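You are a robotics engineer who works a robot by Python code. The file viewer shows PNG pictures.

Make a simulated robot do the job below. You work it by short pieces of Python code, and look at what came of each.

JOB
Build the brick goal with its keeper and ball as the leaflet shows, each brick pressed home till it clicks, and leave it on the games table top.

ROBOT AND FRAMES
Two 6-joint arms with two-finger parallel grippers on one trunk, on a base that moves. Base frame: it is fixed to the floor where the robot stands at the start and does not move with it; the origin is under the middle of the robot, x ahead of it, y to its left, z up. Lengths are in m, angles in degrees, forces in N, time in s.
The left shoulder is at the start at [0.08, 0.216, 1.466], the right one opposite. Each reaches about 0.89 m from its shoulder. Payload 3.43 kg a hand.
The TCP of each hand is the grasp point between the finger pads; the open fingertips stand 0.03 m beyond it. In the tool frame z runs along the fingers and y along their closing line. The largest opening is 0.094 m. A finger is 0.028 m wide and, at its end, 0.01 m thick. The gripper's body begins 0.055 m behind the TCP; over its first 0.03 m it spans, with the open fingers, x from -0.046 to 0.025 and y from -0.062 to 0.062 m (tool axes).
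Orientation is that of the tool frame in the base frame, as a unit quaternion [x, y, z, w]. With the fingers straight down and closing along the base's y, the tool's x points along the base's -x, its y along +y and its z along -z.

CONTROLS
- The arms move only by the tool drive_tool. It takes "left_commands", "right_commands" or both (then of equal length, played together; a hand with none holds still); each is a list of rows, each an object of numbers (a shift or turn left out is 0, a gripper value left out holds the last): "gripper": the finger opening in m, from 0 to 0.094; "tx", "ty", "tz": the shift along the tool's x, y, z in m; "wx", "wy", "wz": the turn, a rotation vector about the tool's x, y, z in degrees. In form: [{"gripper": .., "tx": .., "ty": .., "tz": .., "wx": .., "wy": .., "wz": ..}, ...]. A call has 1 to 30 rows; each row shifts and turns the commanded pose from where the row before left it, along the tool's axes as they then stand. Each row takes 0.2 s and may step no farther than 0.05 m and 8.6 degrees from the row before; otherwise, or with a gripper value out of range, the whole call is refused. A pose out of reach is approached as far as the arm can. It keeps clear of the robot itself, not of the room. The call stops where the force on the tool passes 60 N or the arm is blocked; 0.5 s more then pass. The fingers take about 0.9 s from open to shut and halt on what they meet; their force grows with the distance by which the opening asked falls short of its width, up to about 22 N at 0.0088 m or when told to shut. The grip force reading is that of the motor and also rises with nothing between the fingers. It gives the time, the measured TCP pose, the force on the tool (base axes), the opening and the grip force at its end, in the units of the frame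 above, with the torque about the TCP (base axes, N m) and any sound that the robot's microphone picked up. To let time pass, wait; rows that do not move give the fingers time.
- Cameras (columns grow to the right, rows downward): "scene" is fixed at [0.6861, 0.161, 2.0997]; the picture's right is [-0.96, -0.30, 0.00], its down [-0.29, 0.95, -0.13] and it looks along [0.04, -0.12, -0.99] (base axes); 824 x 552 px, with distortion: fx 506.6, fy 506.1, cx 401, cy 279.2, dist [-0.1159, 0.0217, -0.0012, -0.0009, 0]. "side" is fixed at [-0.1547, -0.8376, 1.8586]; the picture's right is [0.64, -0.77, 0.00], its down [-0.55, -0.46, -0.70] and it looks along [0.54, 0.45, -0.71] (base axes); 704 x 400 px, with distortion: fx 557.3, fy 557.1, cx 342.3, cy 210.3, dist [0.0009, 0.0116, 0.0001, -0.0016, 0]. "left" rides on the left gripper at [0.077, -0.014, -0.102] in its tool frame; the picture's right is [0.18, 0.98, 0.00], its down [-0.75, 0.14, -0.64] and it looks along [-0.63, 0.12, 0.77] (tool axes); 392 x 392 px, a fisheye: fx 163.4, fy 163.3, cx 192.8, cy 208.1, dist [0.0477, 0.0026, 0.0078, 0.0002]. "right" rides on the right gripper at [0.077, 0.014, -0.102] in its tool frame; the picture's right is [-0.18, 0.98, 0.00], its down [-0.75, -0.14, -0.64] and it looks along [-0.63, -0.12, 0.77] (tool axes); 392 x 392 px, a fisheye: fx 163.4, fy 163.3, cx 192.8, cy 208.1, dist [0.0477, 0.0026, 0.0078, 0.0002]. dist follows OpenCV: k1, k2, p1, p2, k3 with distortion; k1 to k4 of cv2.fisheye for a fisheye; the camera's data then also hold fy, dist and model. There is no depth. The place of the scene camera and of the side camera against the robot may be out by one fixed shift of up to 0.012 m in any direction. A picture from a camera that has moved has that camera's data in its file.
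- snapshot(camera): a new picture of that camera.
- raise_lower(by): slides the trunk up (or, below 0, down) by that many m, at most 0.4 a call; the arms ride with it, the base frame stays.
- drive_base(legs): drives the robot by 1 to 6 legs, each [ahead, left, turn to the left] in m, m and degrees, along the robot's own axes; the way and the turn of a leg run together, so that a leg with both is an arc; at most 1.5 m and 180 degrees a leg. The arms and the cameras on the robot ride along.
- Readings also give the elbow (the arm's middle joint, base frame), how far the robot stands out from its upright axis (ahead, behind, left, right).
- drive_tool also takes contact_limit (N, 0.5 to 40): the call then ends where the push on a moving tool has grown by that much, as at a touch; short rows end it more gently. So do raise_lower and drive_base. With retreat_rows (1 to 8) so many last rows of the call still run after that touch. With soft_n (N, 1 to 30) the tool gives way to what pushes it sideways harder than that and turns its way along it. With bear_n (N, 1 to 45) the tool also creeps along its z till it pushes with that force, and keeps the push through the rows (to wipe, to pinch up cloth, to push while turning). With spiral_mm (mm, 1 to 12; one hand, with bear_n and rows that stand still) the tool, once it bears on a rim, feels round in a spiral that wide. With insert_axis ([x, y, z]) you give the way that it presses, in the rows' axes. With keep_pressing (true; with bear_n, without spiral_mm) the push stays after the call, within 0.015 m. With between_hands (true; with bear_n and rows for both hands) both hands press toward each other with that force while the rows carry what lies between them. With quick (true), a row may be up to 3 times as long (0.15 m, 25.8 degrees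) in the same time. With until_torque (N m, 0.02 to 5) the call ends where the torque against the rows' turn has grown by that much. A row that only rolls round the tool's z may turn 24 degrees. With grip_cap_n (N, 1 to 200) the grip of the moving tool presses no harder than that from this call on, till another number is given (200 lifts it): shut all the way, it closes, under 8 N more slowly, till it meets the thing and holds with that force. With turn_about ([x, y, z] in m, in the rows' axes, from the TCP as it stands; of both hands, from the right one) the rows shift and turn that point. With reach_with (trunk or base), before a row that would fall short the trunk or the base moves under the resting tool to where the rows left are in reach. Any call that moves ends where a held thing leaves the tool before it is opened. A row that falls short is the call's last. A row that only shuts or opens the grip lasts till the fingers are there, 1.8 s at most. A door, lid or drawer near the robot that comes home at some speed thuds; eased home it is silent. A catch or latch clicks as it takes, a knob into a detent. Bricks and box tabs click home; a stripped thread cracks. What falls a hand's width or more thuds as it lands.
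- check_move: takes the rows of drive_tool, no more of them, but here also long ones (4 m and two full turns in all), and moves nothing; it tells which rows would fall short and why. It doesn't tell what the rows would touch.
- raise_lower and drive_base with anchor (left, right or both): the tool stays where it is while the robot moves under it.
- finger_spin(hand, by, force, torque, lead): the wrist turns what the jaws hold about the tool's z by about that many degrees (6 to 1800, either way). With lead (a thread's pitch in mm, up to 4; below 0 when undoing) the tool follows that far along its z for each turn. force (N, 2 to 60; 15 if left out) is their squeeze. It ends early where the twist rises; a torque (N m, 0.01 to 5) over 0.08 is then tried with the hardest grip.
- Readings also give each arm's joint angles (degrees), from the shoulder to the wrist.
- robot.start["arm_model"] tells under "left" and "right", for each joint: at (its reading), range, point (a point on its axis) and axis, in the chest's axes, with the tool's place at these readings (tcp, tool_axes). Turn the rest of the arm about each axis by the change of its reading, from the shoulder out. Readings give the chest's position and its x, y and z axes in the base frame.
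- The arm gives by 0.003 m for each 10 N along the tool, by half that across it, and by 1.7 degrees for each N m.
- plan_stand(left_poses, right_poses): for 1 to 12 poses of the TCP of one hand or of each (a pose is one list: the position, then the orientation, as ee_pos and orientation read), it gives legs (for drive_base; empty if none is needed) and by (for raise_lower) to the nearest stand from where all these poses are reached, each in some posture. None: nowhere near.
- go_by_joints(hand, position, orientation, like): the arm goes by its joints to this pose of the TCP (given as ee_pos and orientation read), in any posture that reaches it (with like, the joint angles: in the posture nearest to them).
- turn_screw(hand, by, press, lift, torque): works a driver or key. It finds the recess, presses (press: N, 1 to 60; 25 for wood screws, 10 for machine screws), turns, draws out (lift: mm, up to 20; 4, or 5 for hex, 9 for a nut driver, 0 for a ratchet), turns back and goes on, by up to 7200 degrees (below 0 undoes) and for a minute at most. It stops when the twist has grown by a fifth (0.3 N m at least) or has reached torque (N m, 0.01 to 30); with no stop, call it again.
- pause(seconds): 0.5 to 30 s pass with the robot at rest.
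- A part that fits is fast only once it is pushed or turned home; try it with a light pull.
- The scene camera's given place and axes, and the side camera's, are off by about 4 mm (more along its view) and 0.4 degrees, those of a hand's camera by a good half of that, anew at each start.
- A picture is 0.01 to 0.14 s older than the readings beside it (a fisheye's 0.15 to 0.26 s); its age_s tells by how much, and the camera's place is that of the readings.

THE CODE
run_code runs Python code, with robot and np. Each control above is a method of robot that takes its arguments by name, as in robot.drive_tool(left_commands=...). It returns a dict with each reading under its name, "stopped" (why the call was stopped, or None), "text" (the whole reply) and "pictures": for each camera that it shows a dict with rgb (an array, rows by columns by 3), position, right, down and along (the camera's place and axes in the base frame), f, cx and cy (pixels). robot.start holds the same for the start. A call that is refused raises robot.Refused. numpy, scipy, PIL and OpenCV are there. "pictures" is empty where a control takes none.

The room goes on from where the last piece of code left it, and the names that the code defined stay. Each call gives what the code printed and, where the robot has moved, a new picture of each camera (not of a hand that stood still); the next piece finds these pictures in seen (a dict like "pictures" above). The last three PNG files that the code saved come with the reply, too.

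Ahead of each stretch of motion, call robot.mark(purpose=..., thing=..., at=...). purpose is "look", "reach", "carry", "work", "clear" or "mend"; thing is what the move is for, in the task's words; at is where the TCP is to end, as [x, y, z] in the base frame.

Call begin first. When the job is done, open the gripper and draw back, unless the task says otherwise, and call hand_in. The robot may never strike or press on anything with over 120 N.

Request:
begin()

```text
The code runs in /workdir/runs/start0.
time: 0.0
left_ee_pos: [0.5293, 0.0493, 1.0416]
left_orientation: [-0.001, 1.0, 0.0, 0.0]
left_contact_force: [-0.4, 0.0, 0.6]
left_torque: [-0.01, 0.03, 0.02]
left_finger_gap: 0.0943
left_gripper_force: 0.1
left_joint angles: [-20.2, 22.9, 0.0, 92.1, 0.0, -115.0, 20.2]
left_elbow: [0.245, 0.1534, 1.1454]
right_ee_pos: [0.4653, -0.4498, 1.0229]
right_orientation: [-0.001, 1.0, 0.001, 0.0]
right_contact_force: [0.4, 1.0, -0.2]
right_torque: [-0.01, 0.03, 0.0]
right_finger_gap: 0.0941
right_gripper_force: 0.1
right_joint angles: [31.3, 17.6, 0.0, 96.7, 0.0, -114.3, -31.3]
right_elbow: [0.2034, -0.2927, 1.1326]
trunk travel left (down, up): [-0.797, 0.043]
robot x, y, heading: [0.0, 0.0014, 0.3]
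stands out: [0.58, 0.332, 0.305, 0.512]
chest position: [-0.001, -0.0008, 1.4657]
chest axes: [[1.0, 0.0, -0.0002], [0.0, 1.0, 0.0001], [0.0002, -0.0001, 1.0]]
at 0 s; pictures: scene, right, left, side
```

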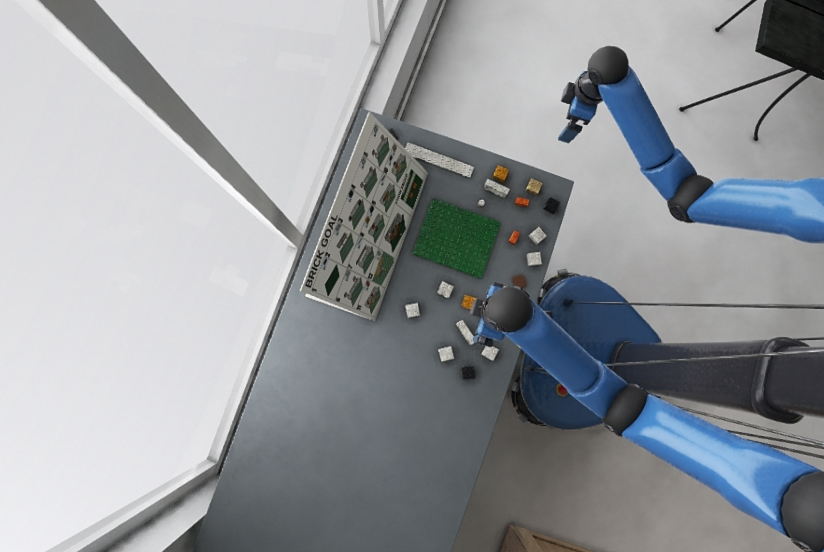

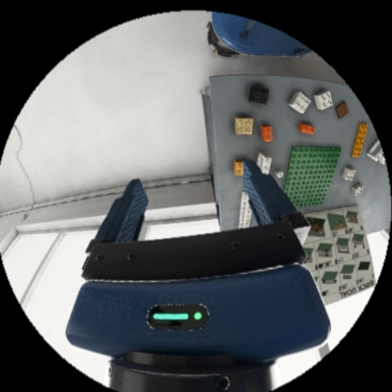

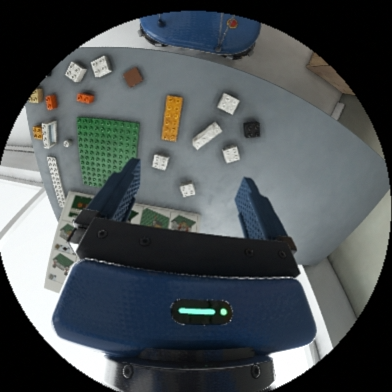

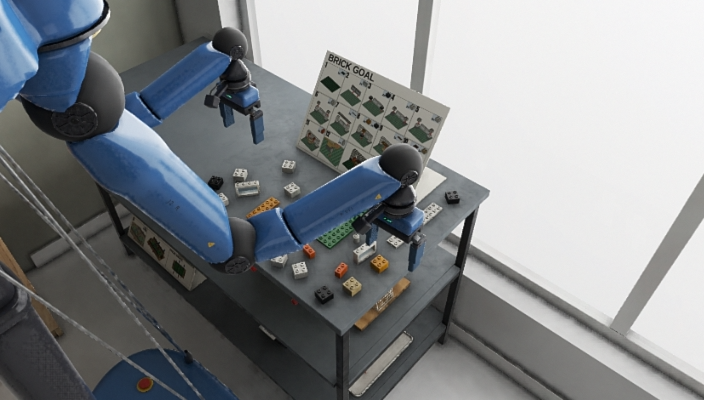

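```python
import numpy as np, cv2
from PIL import Image
S=robot.start
print(S.keys())
for k,v in S['pictures'].items():
    print(k,{a:(b if a!='rgb' else b.shape) for a,b in v.items()})
print(S['arm_model'])
def save(im,name,scale=1,crop=None):
    if crop is not None:
        x0,y0,x1,y1=crop; im=im[y0:y1,x0:x1]
    im=cv2.resize(im,None,fx=scale,fy=scale,interpolation=cv2.INTER_CUBIC)
    Image.fromarray(im).save(name)
P=S['pictures']
save(P['scene']['rgb'],'a.png',4,(290,100,590,400))
save(P['side']['rgb'],'b.png',4,(190,40,500,340))
```

```text
dict_keys(['stopped', 'text', 'time', 'left_ee_pos', 'left_orientation', 'left_contact_force', 'left_torque', 'left_finger_gap', 'left_gripper_force', 'left_joint angles', 'left_elbow', 'right_ee_pos', 'right_orientation', 'right_contact_force', 'right_torque', 'right_finger_gap', 'right_gripper_force', 'right_joint angles', 'right_elbow', 'trunk travel left (down, up)', 'robot x, y, heading', 'stands out', 'chest position', 'chest axes', 'pictures', 'arm_model'])
scene {'position': array([0.6861, 0.161 , 2.0997]), 'right': array([-0.9555, -0.2951,  0.    ]), 'down': array([-0.2927,  0.9476, -0.1284]), 'along': array([ 0.0379, -0.1227, -0.9917]), 'f': 506.6, 'cx': 401.0, 'cy': 279.2, 'fy': 506.1, 'dist': array([-0.1159,  0.0217, -0.0012, -0.0009,  0.    ]), 'model': 'radial', 'age_s': 0.048, 'rgb': (552, 824, 3)}
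right {'position': array([ 0.3878, -0.435 ,  1.125 ]), 'right': array([1.845e-01, 9.828e-01, 4.000e-04]), 'down': array([ 0.7534, -0.1417,  0.6421]), 'along': array([ 0.6311, -0.1181, -0.7666]), 'f': 163.4, 'cx': 192.8, 'cy': 208.1, 'fy': 163.3, 'dist': array([0.0477, 0.0026, 0.0078, 0.0002]), 'model': 'fisheye', 'age_s': 0.179, 'rgb': (392, 392, 3)}
left {'position': array([0.4522, 0.0361, 1.1429]), 'right': array([-0.1849,  0.9827,  0.0013]), 'down': array([0.7531, 0.1408, 0.6425]), 'along': array([ 0.6313,  0.1199, -0.7662]), 'f': 163.4, 'cx': 192.8, 'cy': 208.1, 'fy': 163.3, 'dist': array([0.0477, 0.0026, 0.0078, 0.0002]), 'model': 'fisheye', 'age_s': 0.17, 'rgb': (392, 392, 3)}
side {'position': array([-0.1547, -0.8376,  1.8586]), 'right': array([ 0.6434, -0.7655,  0.    ]), 'down': array([-0.5459, -0.4589, -0.701 ]), 'along': array([ 0.5366,  0.451 , -0.7132]), 'f': 557.3, 'cx': 342.3, 'cy': 210.3, 'fy': 557.1, 'dist': array([ 0.0009,  0.0116,  0.0001, -0.0016,  0.    ]), 'model': 'radial', 'age_s': 0.029, 'rgb': (400, 704, 3)}
{'left': {'at': [-20.23, 22.94, 0.0, 92.1, 0.0, -115.05, 20.23], 'range': [[-107.0, 107.0], [-66.0, 124.0], [0.0, 0.0], [2.0, 147.0], [-164.0, 164.0], [-115.0, 115.0], [-172.0, 172.0]], 'point': [[0.0796, 0.2158, 0.1021], [0.0797, 0.2158, 0.0002], [0.1195, 0.2011, -0.0999], [0.2443, 0.1551, -0.3191], [0.3454, 0.1179, -0.3096], [0.5289, 0.0502, -0.2181], [0.529, 0.0502, -0.2881]], 'axis': [[-0.0002, 0.0001, 1.0], [-0.3457, -0.9383, 0.0], [0.0, 0.0, 0.0], [-0.3457, -0.9383, 0.0], [-0.85, 0.3132, -0.4235], [-0.3457, -0.9383, 0.0], [-0.0002, 0.0001, 1.0]], 'slides': [False, False, False, False, False, False, False], 'tcp': [0.529, 0.0502, -0.4231], 'tool_axes': [[-1.0, 0.0, -0.0002], [0.0, 1.0, -0.0001], [0.0002, -0.0001, -1.0]]}, 'right': {'at':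 [31.34, 17.61, 0.0, 96.74, 0.0, -114.35, -31.34], 'range': [[-107.0, 107.0], [-66.0, 124.0], [0.0, 0.0], [2.0, 147.0], [-164.0, 164.0], [-115.0, 115.0], [-172.0, 172.0]], 'point': [[0.0796, -0.2155, 0.1021], [0.0797, -0.2155, 0.0002], [0.1078, -0.2326, -0.1034], [0.2035, -0.2909, -0.334], [0.2956, -0.347, -0.3258], [0.4636, -0.4493, -0.2367], [0.4636, -0.4493, -0.3067]], 'axis': [[0.0002, -0.0001, -1.0], [-0.5201, -0.8541, 0.0], [0.0, 0.0, 0.0], [-0.5201, -0.8541, 0.0], [0.778, -0.4738, 0.4125], [-0.5202, -0.8541, 0.0], [0.0003, -0.0002, -1.0]], 'slides': [False, False, False, False, False, False, False], 'tcp': [0.4637, -0.4494, -0.4417], 'tool_axes': [[-1.0, 0.0, -0.0003], [0.0, 1.0, -0.0002], [0.0003, -0.0002, -1.0]]}}
at 0 s; pictures: a.png, b.png
```

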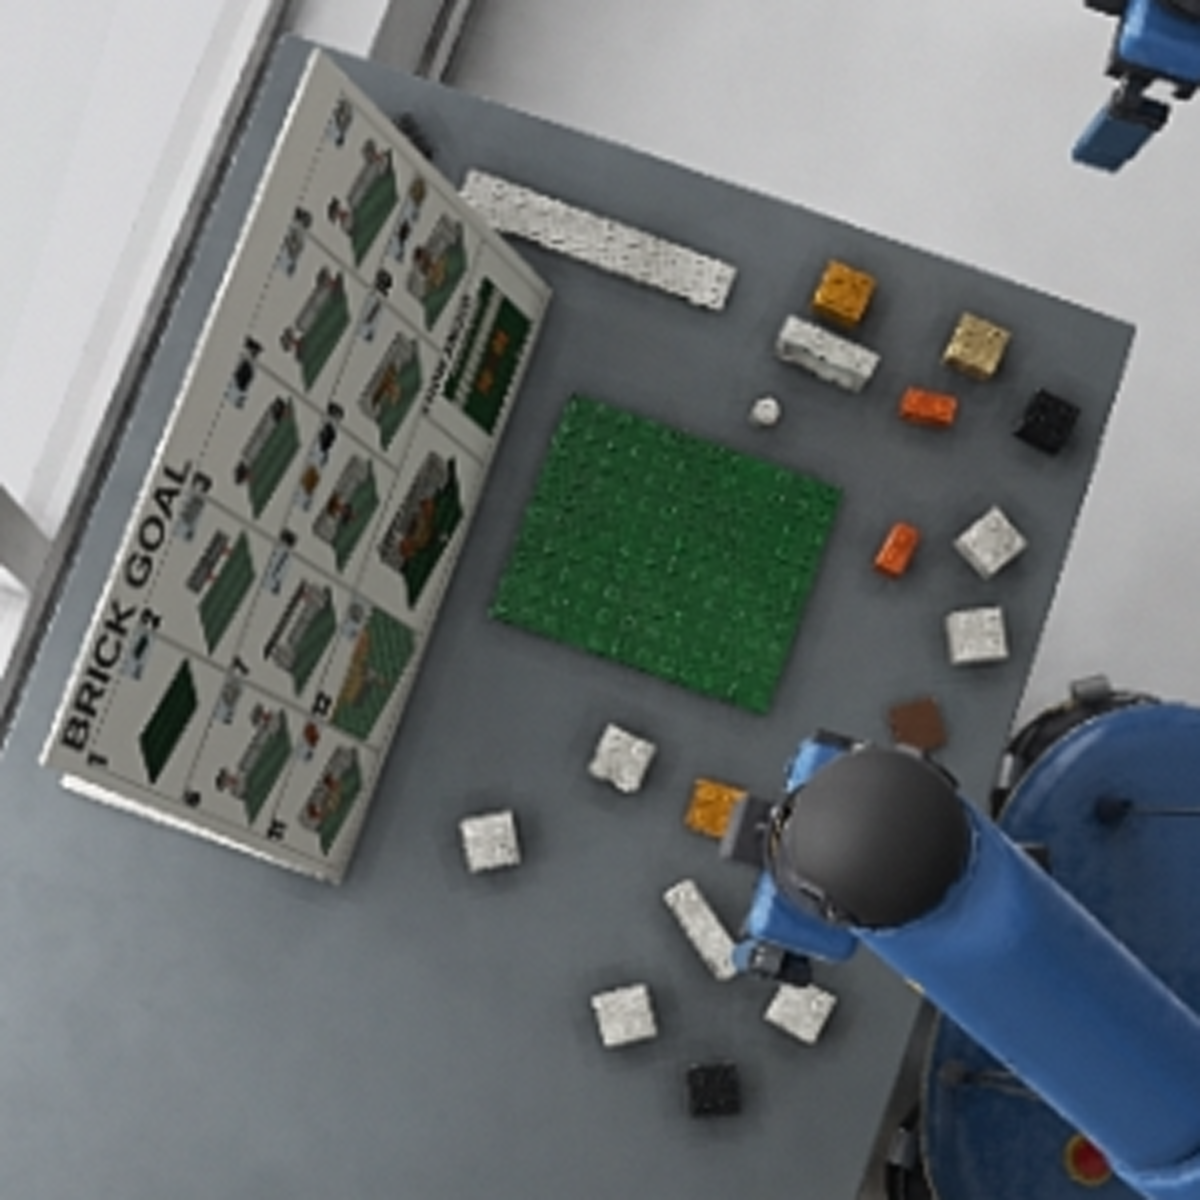

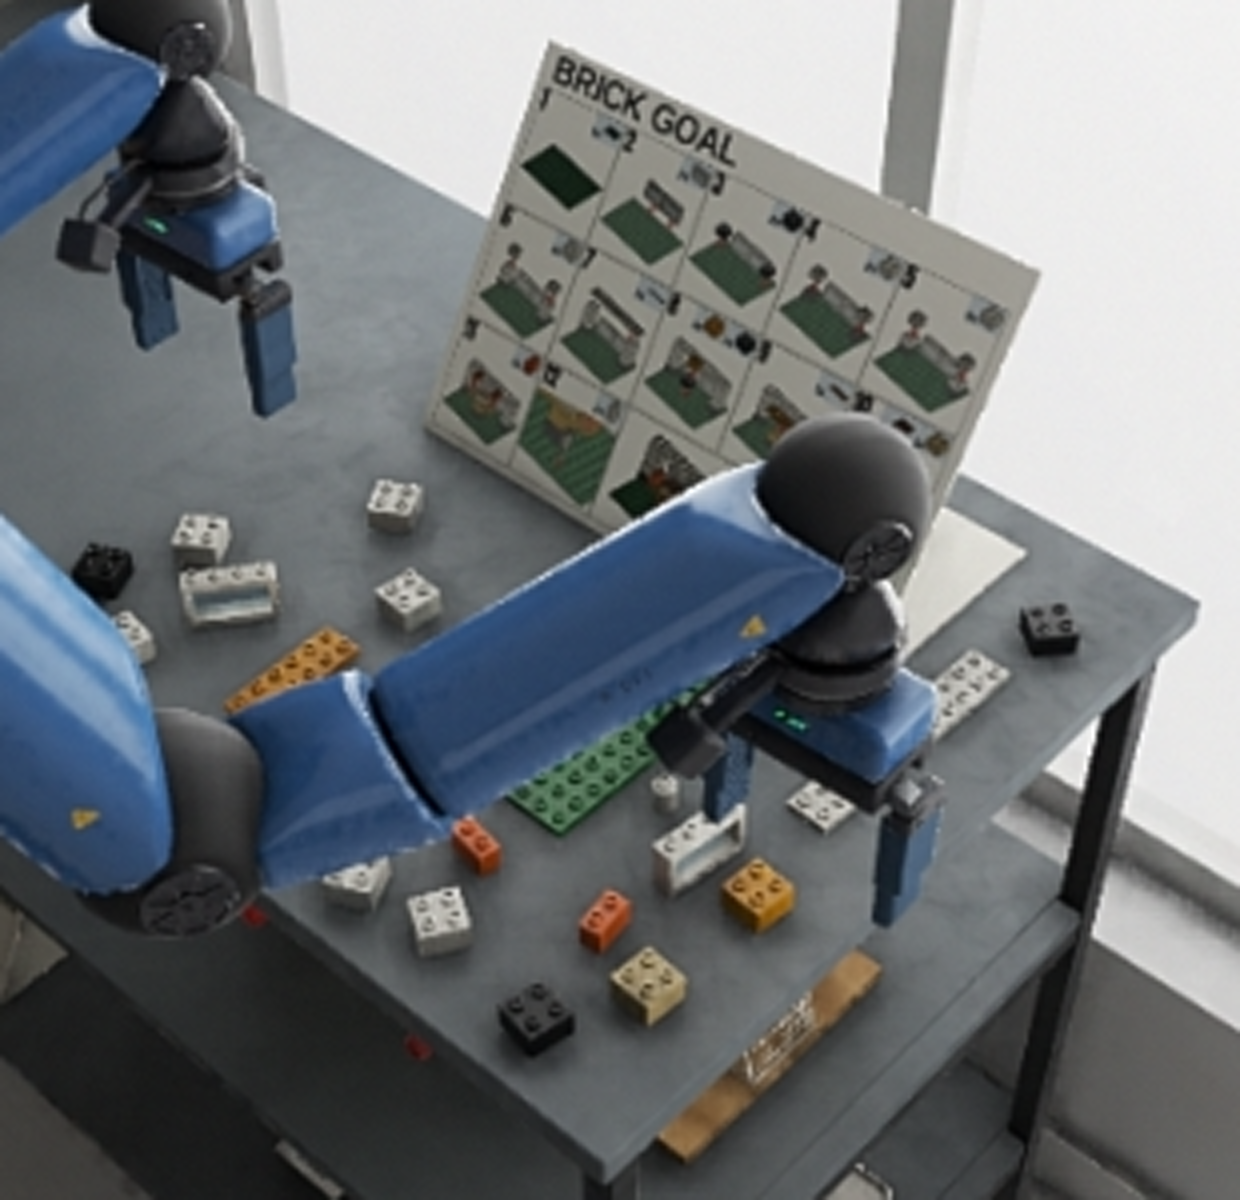

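```python
from scipy.spatial.transform import Rotation as Rot
def Kmat(c): return np.array([[c['f'],0,c['cx']],[0,c['fy'],c['cy']],[0,0,1.]])
def Rcam(c): return np.stack([c['right'],c['down'],c['along']],1)
def ray(c,uv):
    uv=np.array(uv,float).reshape(-1,1,2)
    if c['model']=='fisheye':
        x=(uv[:,0,0]-c['cx'])/c['f']; y=(uv[:,0,1]-c['cy'])/c['fy']
        rd=np.hypot(x,y); th=rd.copy(); k=c['dist']
        for i in range(20):
            f=th*(1+k[0]*th**2+k[1]*th**4+k[2]*th**6+k[3]*th**8)-rd
            df=1+3*k[0]*th**2+5*k[1]*th**4+7*k[2]*th**6+9*k[3]*th**8
            th-=f/df
        s=np.sin(th)/np.maximum(rd,1e-9)
        d=np.stack([x*s,y*s,np.cos(th)],1)
    else:
        n=cv2.undistortPointsIter(uv,Kmat(c),np.array(c['dist']),None,None,(3,100,1e-9))[:,0]
        d=np.c_[n,np.ones(len(n))]
    d=d@Rcam(c).T
    return d/np.linalg.norm(d,axis=1,keepdims=True)
def proj(c,X):
    X=np.array(X,float); sh=X.shape[:-1]
    p=(X.reshape(-1,3)-c['position'])@Rcam(c)
    k=c['dist']
    if c['model']=='fisheye':
        r=np.hypot(p[:,0],p[:,1]); th=np.arctan2(r,p[:,2])
        rd=th*(1+k[0]*th**2+k[1]*th**4+k[2]*th**6+k[3]*th**8)
        x=p[:,0]/np.maximum(r,1e-12)*rd; y=p[:,1]/np.maximum(r,1e-12)*rd
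    else:
        a=p[:,0]/p[:,2]; b=p[:,1]/p[:,2]; r2=a*a+b*b
        g=1+k[0]*r2+k[1]*r2**2+k[4]*r2**3
        x=a*g+2*k[2]*a*b+k[3]*(r2+2*a*a); y=b*g+k[2]*(r2+2*b*b)+2*k[3]*a*b
    return np.stack([x*c['f']+c['cx'],y*c['fy']+c['cy']],-1).reshape(sh+(2,))
def onz(c,uv,z):
    d=ray(c,uv); t=(z-c['position'][2])/d[:,2]
    return c['position']+d*t[:,None]
def tri(obs):
    A=np.zeros((3,3));b=np.zeros(3)
    for c,uv in obs:
        d=ray(c,uv)[0]; M=np.eye(3)-np.outer(d,d); A+=M; b+=M@c['position']
    X=np.linalg.solve(A,b)
    return X,[np.round(proj(c,X)-uv,1) for c,uv in obs]
def warp(c,O,U,V,w,h,res,interp=cv2.INTER_CUBIC):
    u,v=np.meshgrid(np.arange(w)*res,np.arange(h)*res)
    X=np.array(O)+u[...,None]*np.array(U)+v[...,None]*np.array(V)
    m=proj(c,X).astype(np.float32)
    return cv2.remap(c['rgb'],m[...,0],m[...,1],interp)
np.set_printoptions(precision=4,suppress=True,linewidth=160)
sc,sd=P['scene'],P['side']
A=lambda x,y:((x+.5)/4-.5+290,(y+.5)/4-.5+100)
B=lambda x,y:((x+.5)/4-.5+190,(y+.5)/4-.5+40)
for n,a,b in [('table corner near',(1135,326),(605,1172)),('table corner far',(285,35),(1198,600)),('leaf TL',(42,765),(551,41)),('leaf TR',(318,48),(1041,272)),('leaf BL',(340,882),(427,432)),('plate corner',(843,490),(560,832)),('white',(490,840),(395,497)),('black',(1048,420),(537,1008)),('tan',(978,343),(649,975))]:
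    print(n,tri([(sc,A(*a)),(sd,B(*b))]))
```

```text
table corner near (array([ 0.3631, -0.4004,  0.7797]), [array([0.3, 0.5]), array([ 0.7, -0.1])])
table corner far (array([ 0.9817, -0.4233,  0.7862]), [array([0.3, 0.7]), array([ 0.8, -0.3])])
leaf TL (array([0.9195, 0.1182, 1.0481]), [array([0.4, 0.7]), array([ 0.6, -0.1])])
leaf TR (array([ 0.9015, -0.3025,  1.0512]), [array([0.5, 1.1]), array([ 1. , -0.4])])
leaf BL (array([0.7698, 0.1211, 0.7831]), [array([0.1, 0.2]), array([0.2, 0. ])])
plate corner (array([ 0.5277, -0.2241,  0.7916]), [array([0.3, 0.4]), array([ 0.6, -0.1])])
white (array([0.6839, 0.0685, 0.804 ]), [array([0.4, 0.5]), array([ 0.6, -0.1])])
black (array([ 0.4101, -0.3087,  0.8033]), [array([0.3, 0.4]), array([ 0.5, -0.1])])
tan (array([ 0.4691, -0.3447,  0.8057]), [array([0.3, 0.5]), array([ 0.6, -0.1])])
at 0 s; pictures: none, as the robot has not moved
```

```python
TL=np.array([0.9195,0.1182,1.0481]);TR=np.array([0.9015,-0.3025,1.0512]);BL=np.array([0.7698,0.1211,0.7831])
U=(TR-TL);W=np.linalg.norm(U);U/=W
V=BL-TL;V-=U*(V@U);H=np.linalg.norm(V);V/=H
print(W,H,U,V,np.cross(V,U))
res=0.00035
ims=[warp(P[k],TL-0.01*U-0.01*V,U,V,int((W+.02)/res),int((H+.02)/res),res) for k in ['scene','side']]
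Image.fromarray(ims[0]).save('a.png');Image.fromarray(ims[1]).save('b.png')
top=warp(sc,[1.0,0.3,0.8],[0,-1,0],[-1,0,0],1250,1100,0.0006)
Image.fromarray(top).save('c.png')
```

```text
0.4210963072742386 0.30436999650105884 [-0.0427 -0.9991  0.0074] [-0.4916  0.0146 -0.8707] [-0.8698  0.0408  0.4918]
at 0 s; pictures: a.png, b.png, c.png
```

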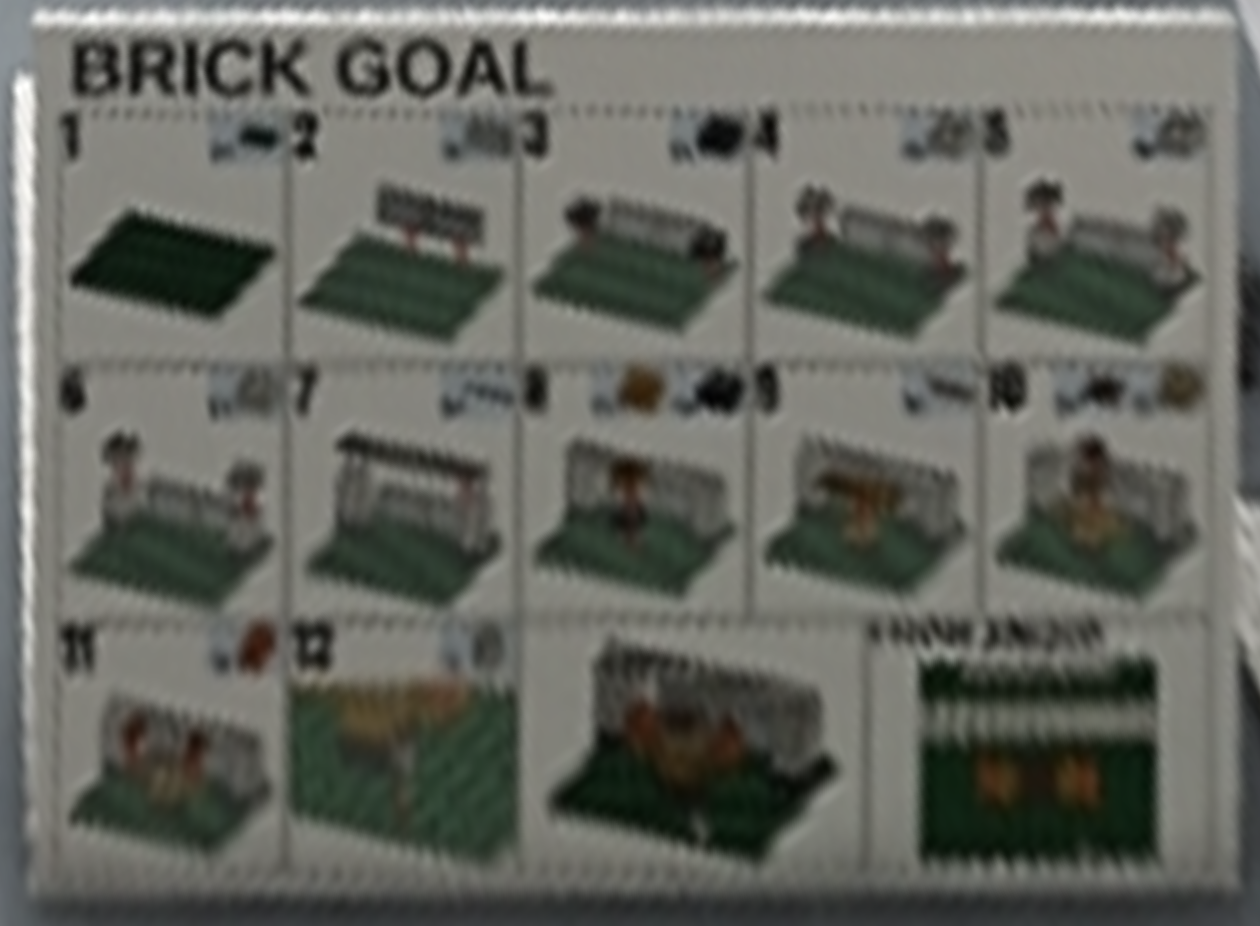

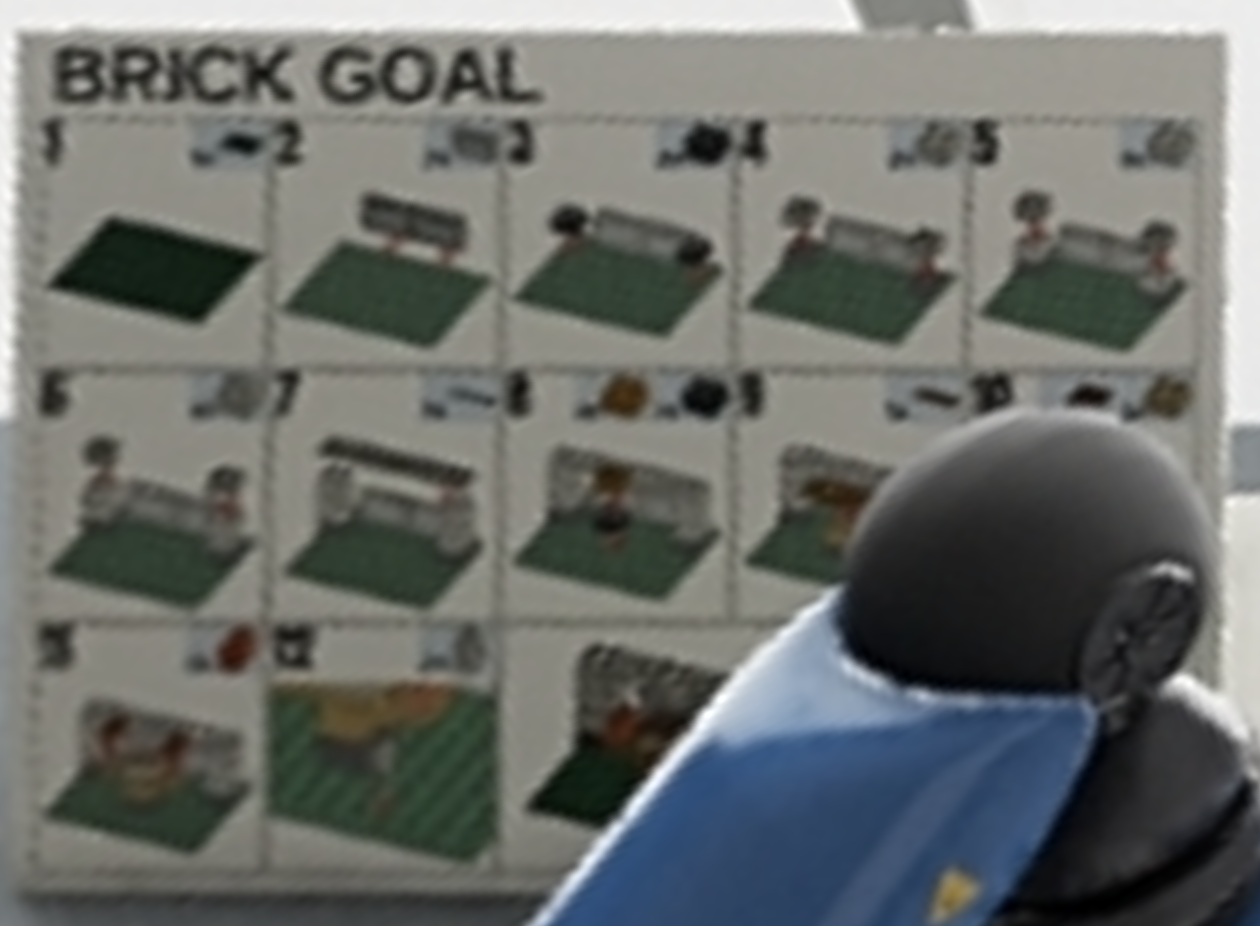

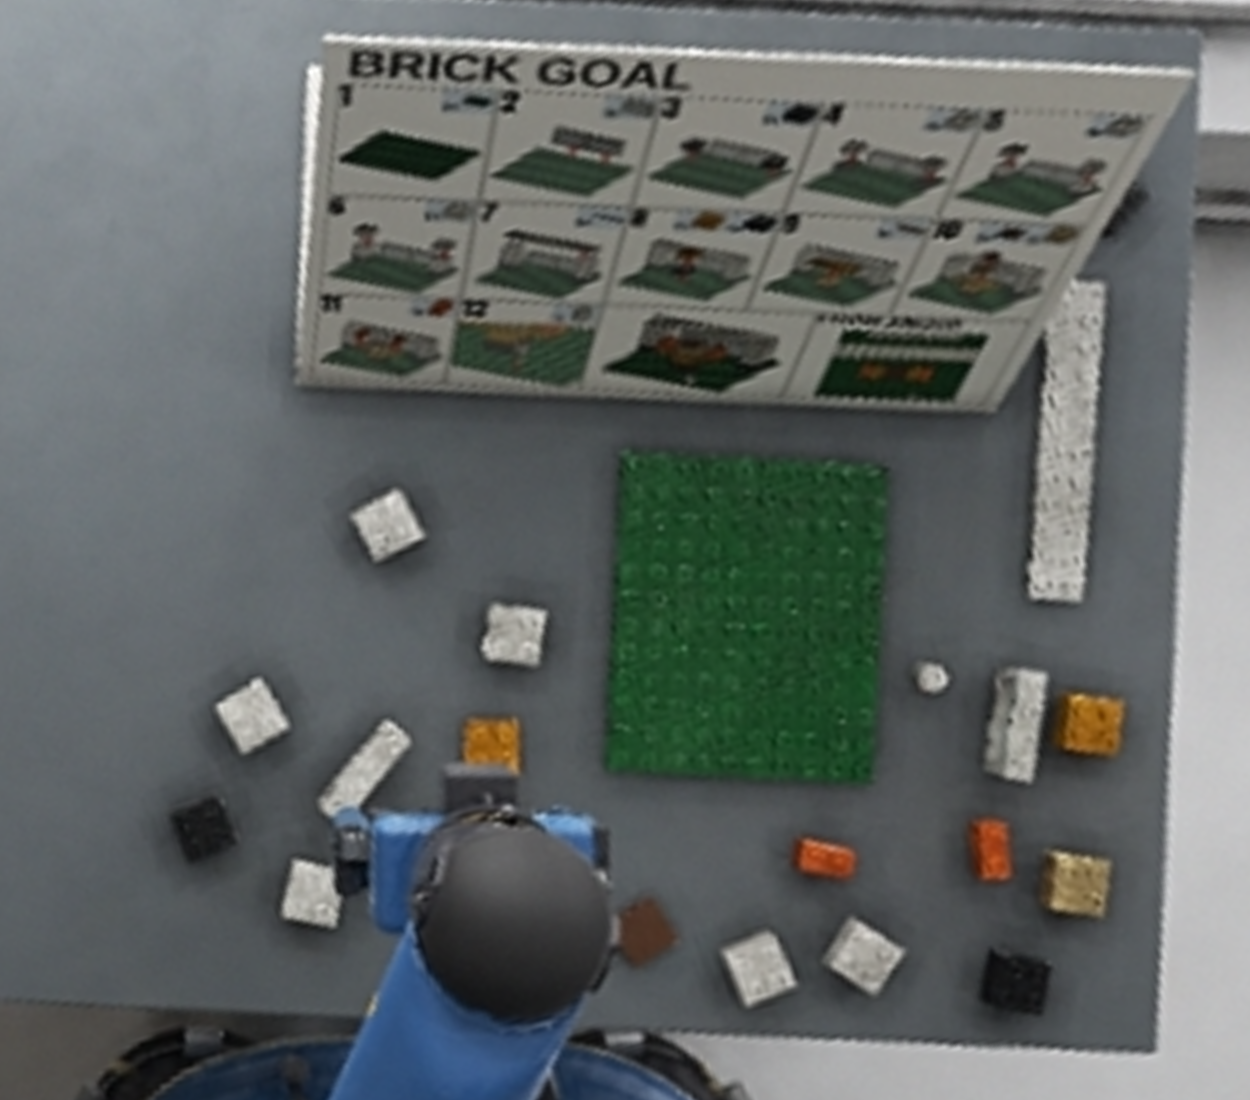

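```python
AM=S['arm_model']
def fk_all(hand,q,chest):
    m=AM[hand]; R=np.eye(3); t=np.zeros(3); pts=[]
    for i in range(7):
        p=np.array(m['point'][i]); a=np.array(m['axis'][i]); pts.append(R@p+t+chest)
        if np.linalg.norm(a)<.5: continue
        Ri=Rot.from_rotvec(a/np.linalg.norm(a)*np.radians(q[i]-m['at'][i])).as_matrix()
        t=t+R@(p-Ri@p); R=R@Ri
    return R@np.array(m['tcp'])+t+chest, R@np.array(m['tool_axes']).T, pts
from scipy.optimize import least_squares
def ik(hand,p,R,chest,q0=None):
    m=AM[hand]; idx=[0,1,3,4,5,6]; q=np.array(m['at'] if q0 is None else q0,float)
    lo=np.array(m['range'])[idx,0]; hi=np.array(m['range'])[idx,1]
    def f(x):
        qq=q.copy(); qq[idx]=x; pp,RR,_=fk_all(hand,qq,chest)
        return np.r_[(pp-p)*1000,Rot.from_matrix(RR@R.T).as_rotvec()*200]
    r=least_squares(f,np.clip(q[idx],lo+.01,hi-.01),bounds=(lo,hi))
    q[idx]=r.x; return q,np.linalg.norm(r.fun)
def Rdown(yaw,pitch=0):
    return Rot.from_euler('z',yaw,degrees=True).as_matrix()@np.diag([-1.,1,-1])@Rot.from_euler('y',-pitch,degrees=True).as_matrix()
print(Rdown(0,30))
for z in [0.1,0.2,0.3]:
    print(z,onz(sc,[(512,390),(522,345),(545,290),(560,270)],z))
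print(tri([(sc,(562,390)),(sd,(145,384)),(P['left'],(232,22))]))
save(sd['rgb'],'a.png',3,(60,180,460,400))
save(P['left']['rgb'],'b.png',3)
save(P['right']['rgb'],'c.png',3)
print(tri([(sd,B(1049,620)),(sc,A(412,135))]), onz(sd,[B(1049,620)],0.803))
```

```text
[[-0.866  0.     0.5  ]
 [ 0.     1.     0.   ]
 [-0.5    0.    -0.866]]
0.1 [[ 0.2176  0.204   0.1   ]
 [ 0.2281  0.0234  0.1   ]
 [ 0.1978 -0.2149  0.1   ]
 [ 0.1598 -0.3116  0.1   ]]
0.2 [[ 0.241   0.2019  0.2   ]
 [ 0.251   0.0302  0.2   ]
 [ 0.2222 -0.1961  0.2   ]
 [ 0.1861 -0.2879  0.2   ]]
0.3 [[ 0.2644  0.1997  0.3   ]
 [ 0.2739  0.0371  0.3   ]
 [ 0.2466 -0.1773  0.3   ]
 [ 0.2124 -0.2643  0.3   ]]
(array([0.0822, 0.1462, 0.2747]), [array([ 0.5, -0.6]), array([-0.1,  0.1]), array([0.5, 0.5])])
(array([ 0.8712, -0.3667,  0.8132]), [array([ 1. , -0.3]), array([0.5, 0.9])]) [[ 0.8783 -0.3607  0.803 ]]
at 0 s; pictures: a.png, b.png, c.png
```

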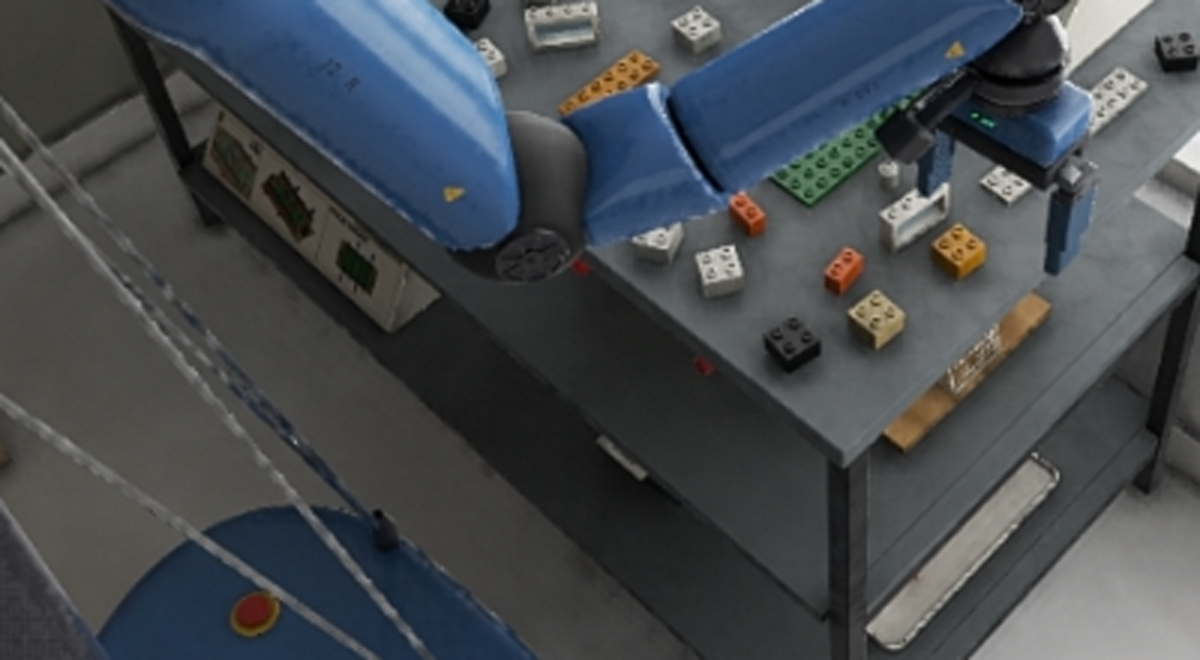

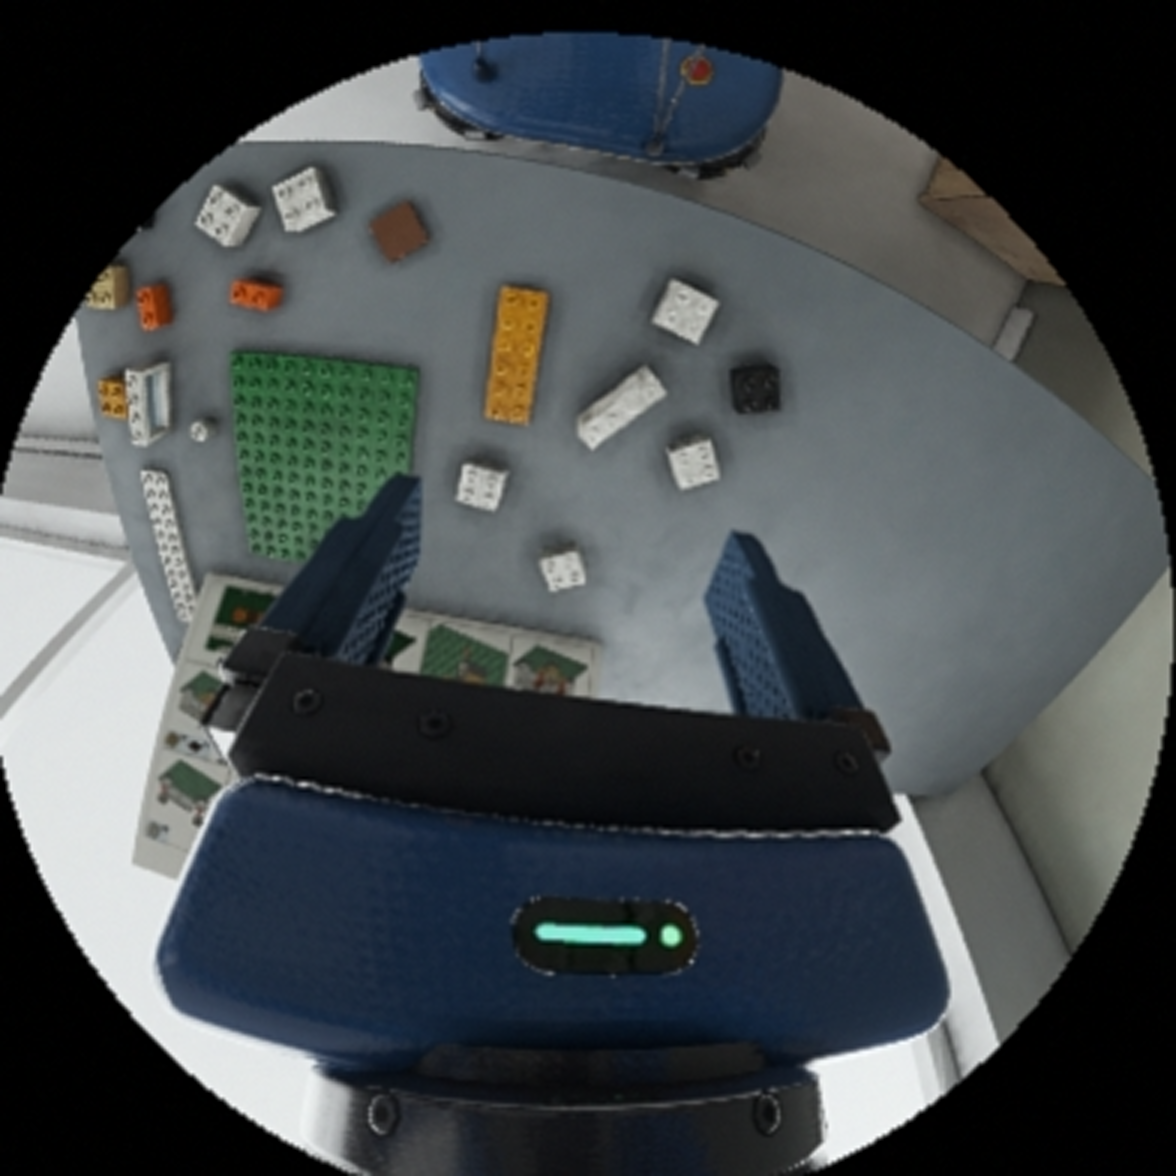

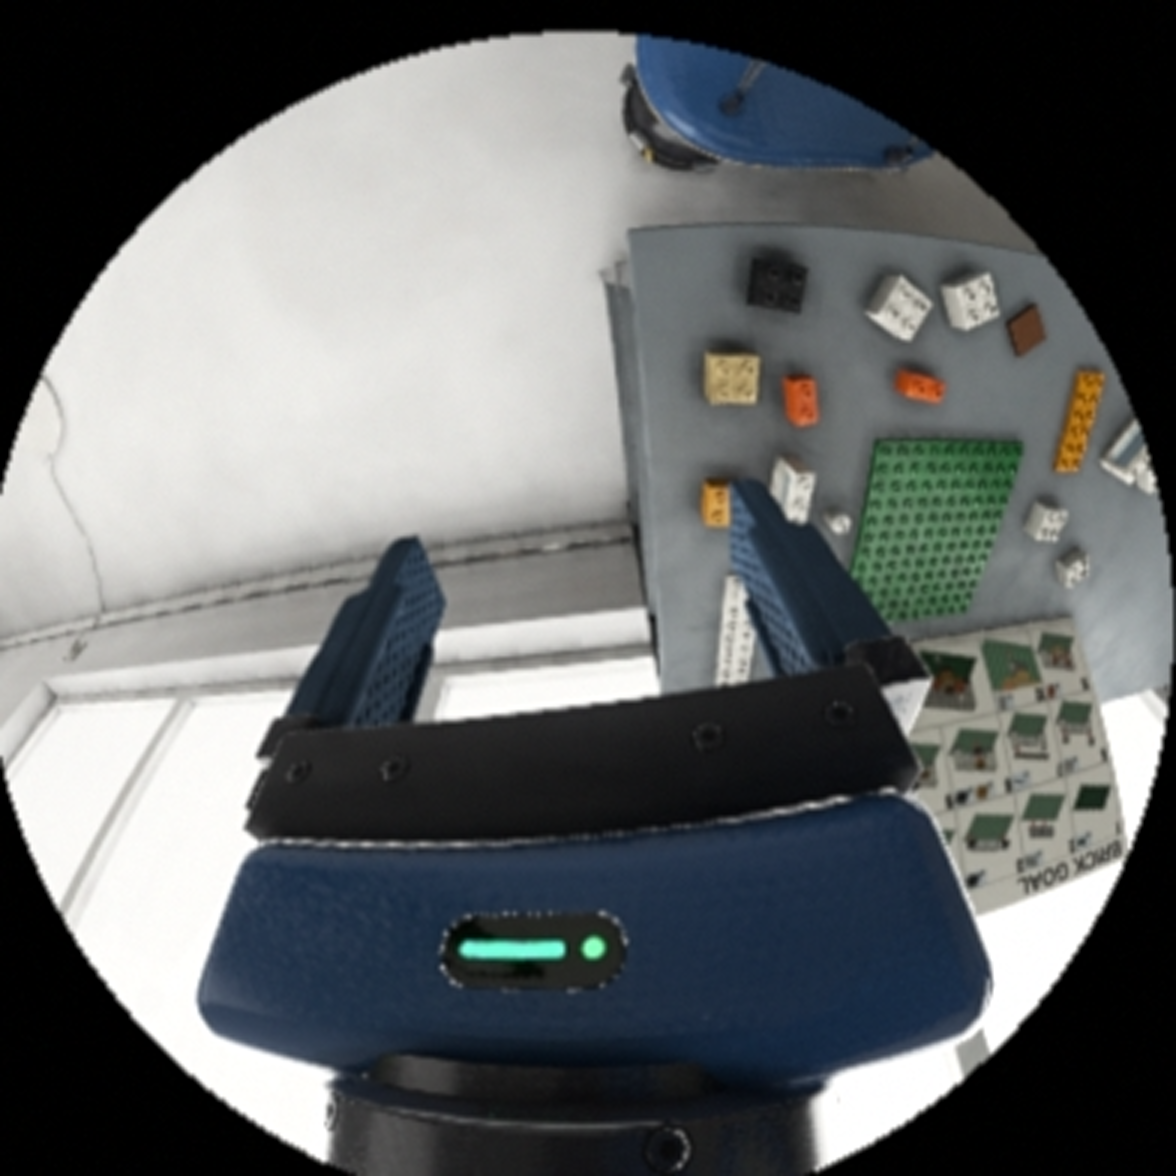

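```python
top=warp(sd,[1.0,-0.15,0.802],[0,-1,0],[-1,0,0],750,750,0.0004)
Image.fromarray(top).save('a.png')
T=lambda x,y:(1.0-y*0.0006,0.3-x*0.0006)
loose=dict(w1=T(388,525),w2=T(515,633),w3=T(253,715),w4=T(313,893),w5=T(759,968),w6=T(865,956),k1=T(203,830),k2=T(1016,980),winL=T(365,768),winR=T(1024,725),org=T(1091,724),tan=T(1077,883),g1=T(826,858),g2=T(991,849),tile=T(646,932),ball=T(931,677),bar=T(1068,440),arms=(0.522,0.005))
for zs in [1.30,1.34]:
  ch=np.array([0.085,0,zs]); print(zs)
  for k,v in list(loose.items())+[('farpost',(0.708,-0.115)),('nearpost',(0.548,-0.115))]:
    o=[]
    for z in [0.815,0.92]:
        q,e=ik('right',np.r_[v,z],Rdown(0),ch); o.append((round(e,1),q[[3,5]].round().tolist()))
    print(k,np.round(v,3),o)
```

```text
1.3
w1 [0.685 0.067] [(np.float64(0.0), [46.0, -89.0]), (np.float64(0.0), [64.0, -107.0])]
w2 [ 0.62  -0.009] [(np.float64(0.0), [79.0, -103.0]), (np.float64(18.0), [92.0, -115.0])]
w3 [0.571 0.148] [(np.float64(0.0), [65.0, -98.0]), (np.float64(0.0), [79.0, -114.0])]
w4 [0.464 0.112] [(np.float64(0.0), [92.0, -107.0]), (np.float64(34.4), [107.0, -115.0])]
w5 [ 0.419 -0.155] [(np.float64(0.0), [125.0, -111.0]), (np.float64(45.2), [141.0, -115.0])]
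w6 [ 0.426 -0.219] [(np.float64(0.0), [125.0, -111.0]), (np.float64(45.3), [141.0, -115.0])]
k1 [0.502 0.178] [(np.float64(0.0), [74.0, -101.0]), (np.float64(10.7), [87.0, -115.0])]
k2 [ 0.412 -0.31 ] [(np.float64(0.0), [124.0, -111.0]), (np.float64(45.5), [141.0, -115.0])]
winL [0.539 0.081] [(np.float64(0.0), [85.0, -105.0]), (np.float64(25.5), [98.0, -115.0])]
winR [ 0.565 -0.314] [(np.float64(0.0), [99.0, -109.0]), (np.float64(40.5), [114.0, -115.0])]
org [ 0.566 -0.355] [(np.float64(0.0), [97.0, -109.0]), (np.float64(38.4), [111.0, -115.0])]
tan [ 0.47  -0.346] [(np.float64(0.0), [114.0, -112.0]), (np.float64(47.6), [130.0, -115.0])]
g1 [ 0.485 -0.196] [(np.float64(0.0), [116.0, -112.0]), (np.float64(47.7), [132.0, -115.0])]
g2 [ 0.491 -0.295] [(np.float64(0.0), [113.0, -112.0]), (np.float64(47.5), [129.0, -115.0])]
tile [ 0.441 -0.088] [(np.float64(0.0), [118.0, -112.0]), (np.float64(47.6), [135.0, -115.0])]
ball [ 0.594 -0.259] [(np.float64(0.0), [95.0, -108.0]), (np.float64(37.1), [110.0, -115.0])]
bar [ 0.736 -0.341] [(np.float64(0.0), [50.0, -91.0]), (np.float64(0.0), [66.0, -109.0])]
arms [0.522 0.005] [(np.float64(0.0), [98.0, -109.0]), (np.float64(39.2), [112.0, -115.0])]
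farpost [ 0.708 -0.115] [(np.float64(0.0), [63.0, -97.0]), (np.float64(0.0), [77.0, -114.0])]
nearpost [ 0.548 -0.115] [(np.float64(0.0), [102.0, -110.0]), (np.float64(42.8), [118.0, -115.0])]
1.34
w1 [0.685 0.067] [(np.float64(0.0), [33.0, -79.0]), (np.float64(0.0), [58.0, -101.0])]
w2 [ 0.62  -0.009] [(np.float64(0.0), [72.0, -96.0]), (np.float64(0.0), [87.0, -114.0])]
w3 [0.571 0.148] [(np.float64(0.0), [57.0, -90.0]), (np.float64(0.0), [75.0, -108.0])]
w4 [0.464 0.112] [(np.float64(0.0), [86.0, -101.0]), (np.float64(11.8), [101.0, -115.0])]
w5 [ 0.419 -0.155] [(np.float64(0.0), [118.0, -104.0]), (np.float64(24.3), [135.0, -115.0])]
w6 [ 0.426 -0.219] [(np.float64(0.0), [118.0, -104.0]), (np.float64(24.4), [135.0, -115.0])]
k1 [0.502 0.178] [(np.float64(0.0), [67.0, -94.0]), (np.float64(0.0), [82.0, -112.0])]
k2 [ 0.412 -0.31 ] [(np.float64(0.0), [118.0, -104.0]), (np.float64(24.6), [135.0, -115.0])]
winL [0.539 0.081] [(np.float64(0.0), [78.0, -98.0]), (np.float64(2.4), [93.0, -115.0])]
winR [ 0.565 -0.314] [(np.float64(0.0), [93.0, -102.0]), (np.float64(18.3), [108.0, -115.0])]
org [ 0.566 -0.355] [(np.float64(0.0), [91.0, -102.0]), (np.float64(16.1), [106.0, -115.0])]
tan [ 0.47  -0.346] [(np.float64(0.0), [108.0, -105.0]), (np.float64(26.1), [124.0, -115.0])]
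g1 [ 0.485 -0.196] [(np.float64(0.0), [110.0, -105.0]), (np.float64(26.3), [126.0, -115.0])]
g2 [ 0.491 -0.295] [(np.float64(0.0), [107.0, -104.0]), (np.float64(26.0), [123.0, -115.0])]
tile [ 0.441 -0.088] [(np.float64(0.0), [112.0, -105.0]), (np.float64(26.3), [129.0, -115.0])]
ball [ 0.594 -0.259] [(np.float64(0.0), [89.0, -101.0]), (np.float64(14.7), [104.0, -115.0])]
bar [ 0.736 -0.341] [(np.float64(0.0), [38.0, -82.0]), (np.float64(0.0), [61.0, -103.0])]
arms [0.522 0.005] [(np.float64(0.0), [92.0, -102.0]), (np.float64(16.9), [107.0, -115.0])]
farpost [ 0.708 -0.115] [(np.float64(0.0), [55.0, -89.0]), (np.float64(0.0), [72.0, -107.0])]
nearpost [ 0.548 -0.115] [(np.float64(0.0), [96.0, -103.0]), (np.float64(20.7), [112.0, -115.0])]
at 0 s; pictures: a.png
```

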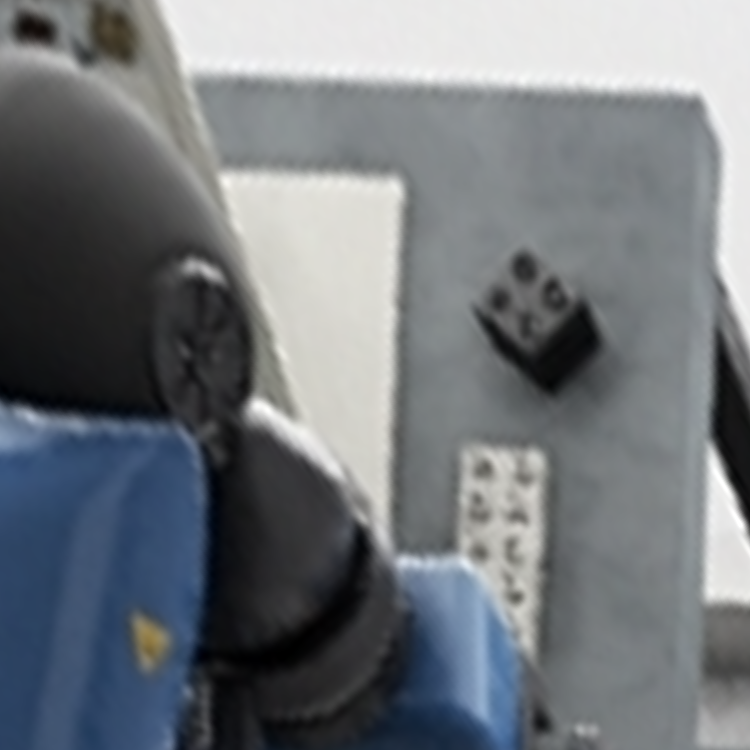

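```python
import time,pickle
LOG=[]; st=dict(S)
def upd(r):
    global st
    for k,v in r.items():
        if k!='pictures': st[k]=v
    if r.get('stopped'): print('STOPPED',r['stopped'])
    return r
def pose(h='right'):
    return np.array(st[h+'_ee_pos'],float),Rot.from_quat(st[h+'_orientation']).as_matrix()
def snap(cam='right',tag=''):
    r=robot.snapshot(camera=cam); upd(r)
    c=dict(r['pictures'][cam]); c['tag']=tag; c['cam']=cam
    if cam in('left','right'):
        c['tcp'],c['R']=pose(cam); c['gap']=st[cam+'_finger_gap']
    LOG.append(c); return c
c0=dict(P['right']); c0['tcp'],c0['R']=pose(); c0['tag']='start'; c0['cam']='right'; c0['gap']=0.094; LOG.append(c0)
robot.mark(purpose='reach',thing='the bricks and the leaflet on the games table',at=[0.55,-0.45,0.908])
r=upd(robot.drive_base(legs=[[0.085,0,0]])); print(r['text'])
snap('right','afterdrive')
r=upd(robot.raise_lower(by=-0.115)); print(r['text'])
r=robot.snapshot(camera='right'); print(r.keys(), r['text'])
snap('right','afterlower'); snap('left','afterlower')
print(repr(st['right_ee_pos']),repr(st['right_orientation']),LOG[-2]['position'])
```

```text
time: 1.6
left_ee_pos: [0.6132, 0.0488, 1.0416]
left_orientation: [0.0, 1.0, 0.0, 0.0]
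left_contact_force: [-0.4, 0.4, 0.3]
left_torque: [-0.01, 0.02, -0.03]
left_finger_gap: 0.0943
left_gripper_force: 0.1
left_joint angles: [-20.2, 23.0, 0.0, 92.1, 0.0, -115.1, 20.2]
left_elbow: [0.3282, 0.1548, 1.144]
right_ee_pos: [0.5466, -0.4503, 1.0248]
right_orientation: [0.0, 1.0, 0.001, 0.001]
right_contact_force: [0.2, 0.0, 0.4]
right_torque: [0.01, -0.01, 0.04]
right_finger_gap: 0.0941
right_gripper_force: 0.1
right_joint angles: [31.4, 17.6, 0.0, 96.7, 0.0, -114.3, -31.4]
right_elbow: [0.2865, -0.2938, 1.1309]
trunk travel left (down, up): [-0.797, 0.043]
robot x, y, heading: [0.0835, -0.0004, 0.2]
stands out: [0.578, 0.378, 0.305, 0.512]
chest position: [0.0835, -0.0001, 1.4652]
chest axes: [[1.0, -0.0011, 0.0013], [0.0011, 1.0, 0.0], [-0.0013, 0.0, 1.0]]
time: 3.6
left_ee_pos: [0.6152, 0.0497, 0.9285]
left_orientation: [0.0, 1.0, 0.0, 0.0]
left_contact_force: [-0.3, -0.6, -0.3]
left_torque: [0.01, -0.02, -0.01]
left_finger_gap: 0.0943
left_gripper_force: 0.1
left_joint angles: [-20.2, 23.0, 0.0, 92.2, 0.0, -115.2, 20.2]
left_elbow: [0.3304, 0.1555, 1.0319]
right_ee_pos: [0.5485, -0.4517, 0.9077]
right_orientation: [0.0, 1.0, 0.001, 0.0]
right_contact_force: [-0.1, 0.5, 0.2]
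right_torque: [0.02, 0.0, -0.01]
right_finger_gap: 0.0941
right_gripper_force: 0.0
right_joint angles: [31.4, 17.7, 0.0, 96.8, 0.0, -114.4, -31.4]
right_elbow: [0.2889, -0.2926, 1.0145]
trunk travel left (down, up): [-0.682, 0.158]
robot x, y, heading: [0.0838, -0.0004, 0.2]
stands out: [0.58, 0.378, 0.305, 0.512]
chest position: [0.086, 0.0, 1.3503]
chest axes: [[1.0, -0.0011, -0.0001], [0.0011, 1.0, 0.0001], [0.0001, -0.0001, 1.0]]
dict_keys(['stopped', 'text', 'taken', 'pictures']) taken
[0.5485, -0.4517, 0.9077] [0.0, 1.0, 0.001, 0.0] [ 0.4724 -0.4362  1.012 ]
at 4 s; pictures: scene, right, left, side
```

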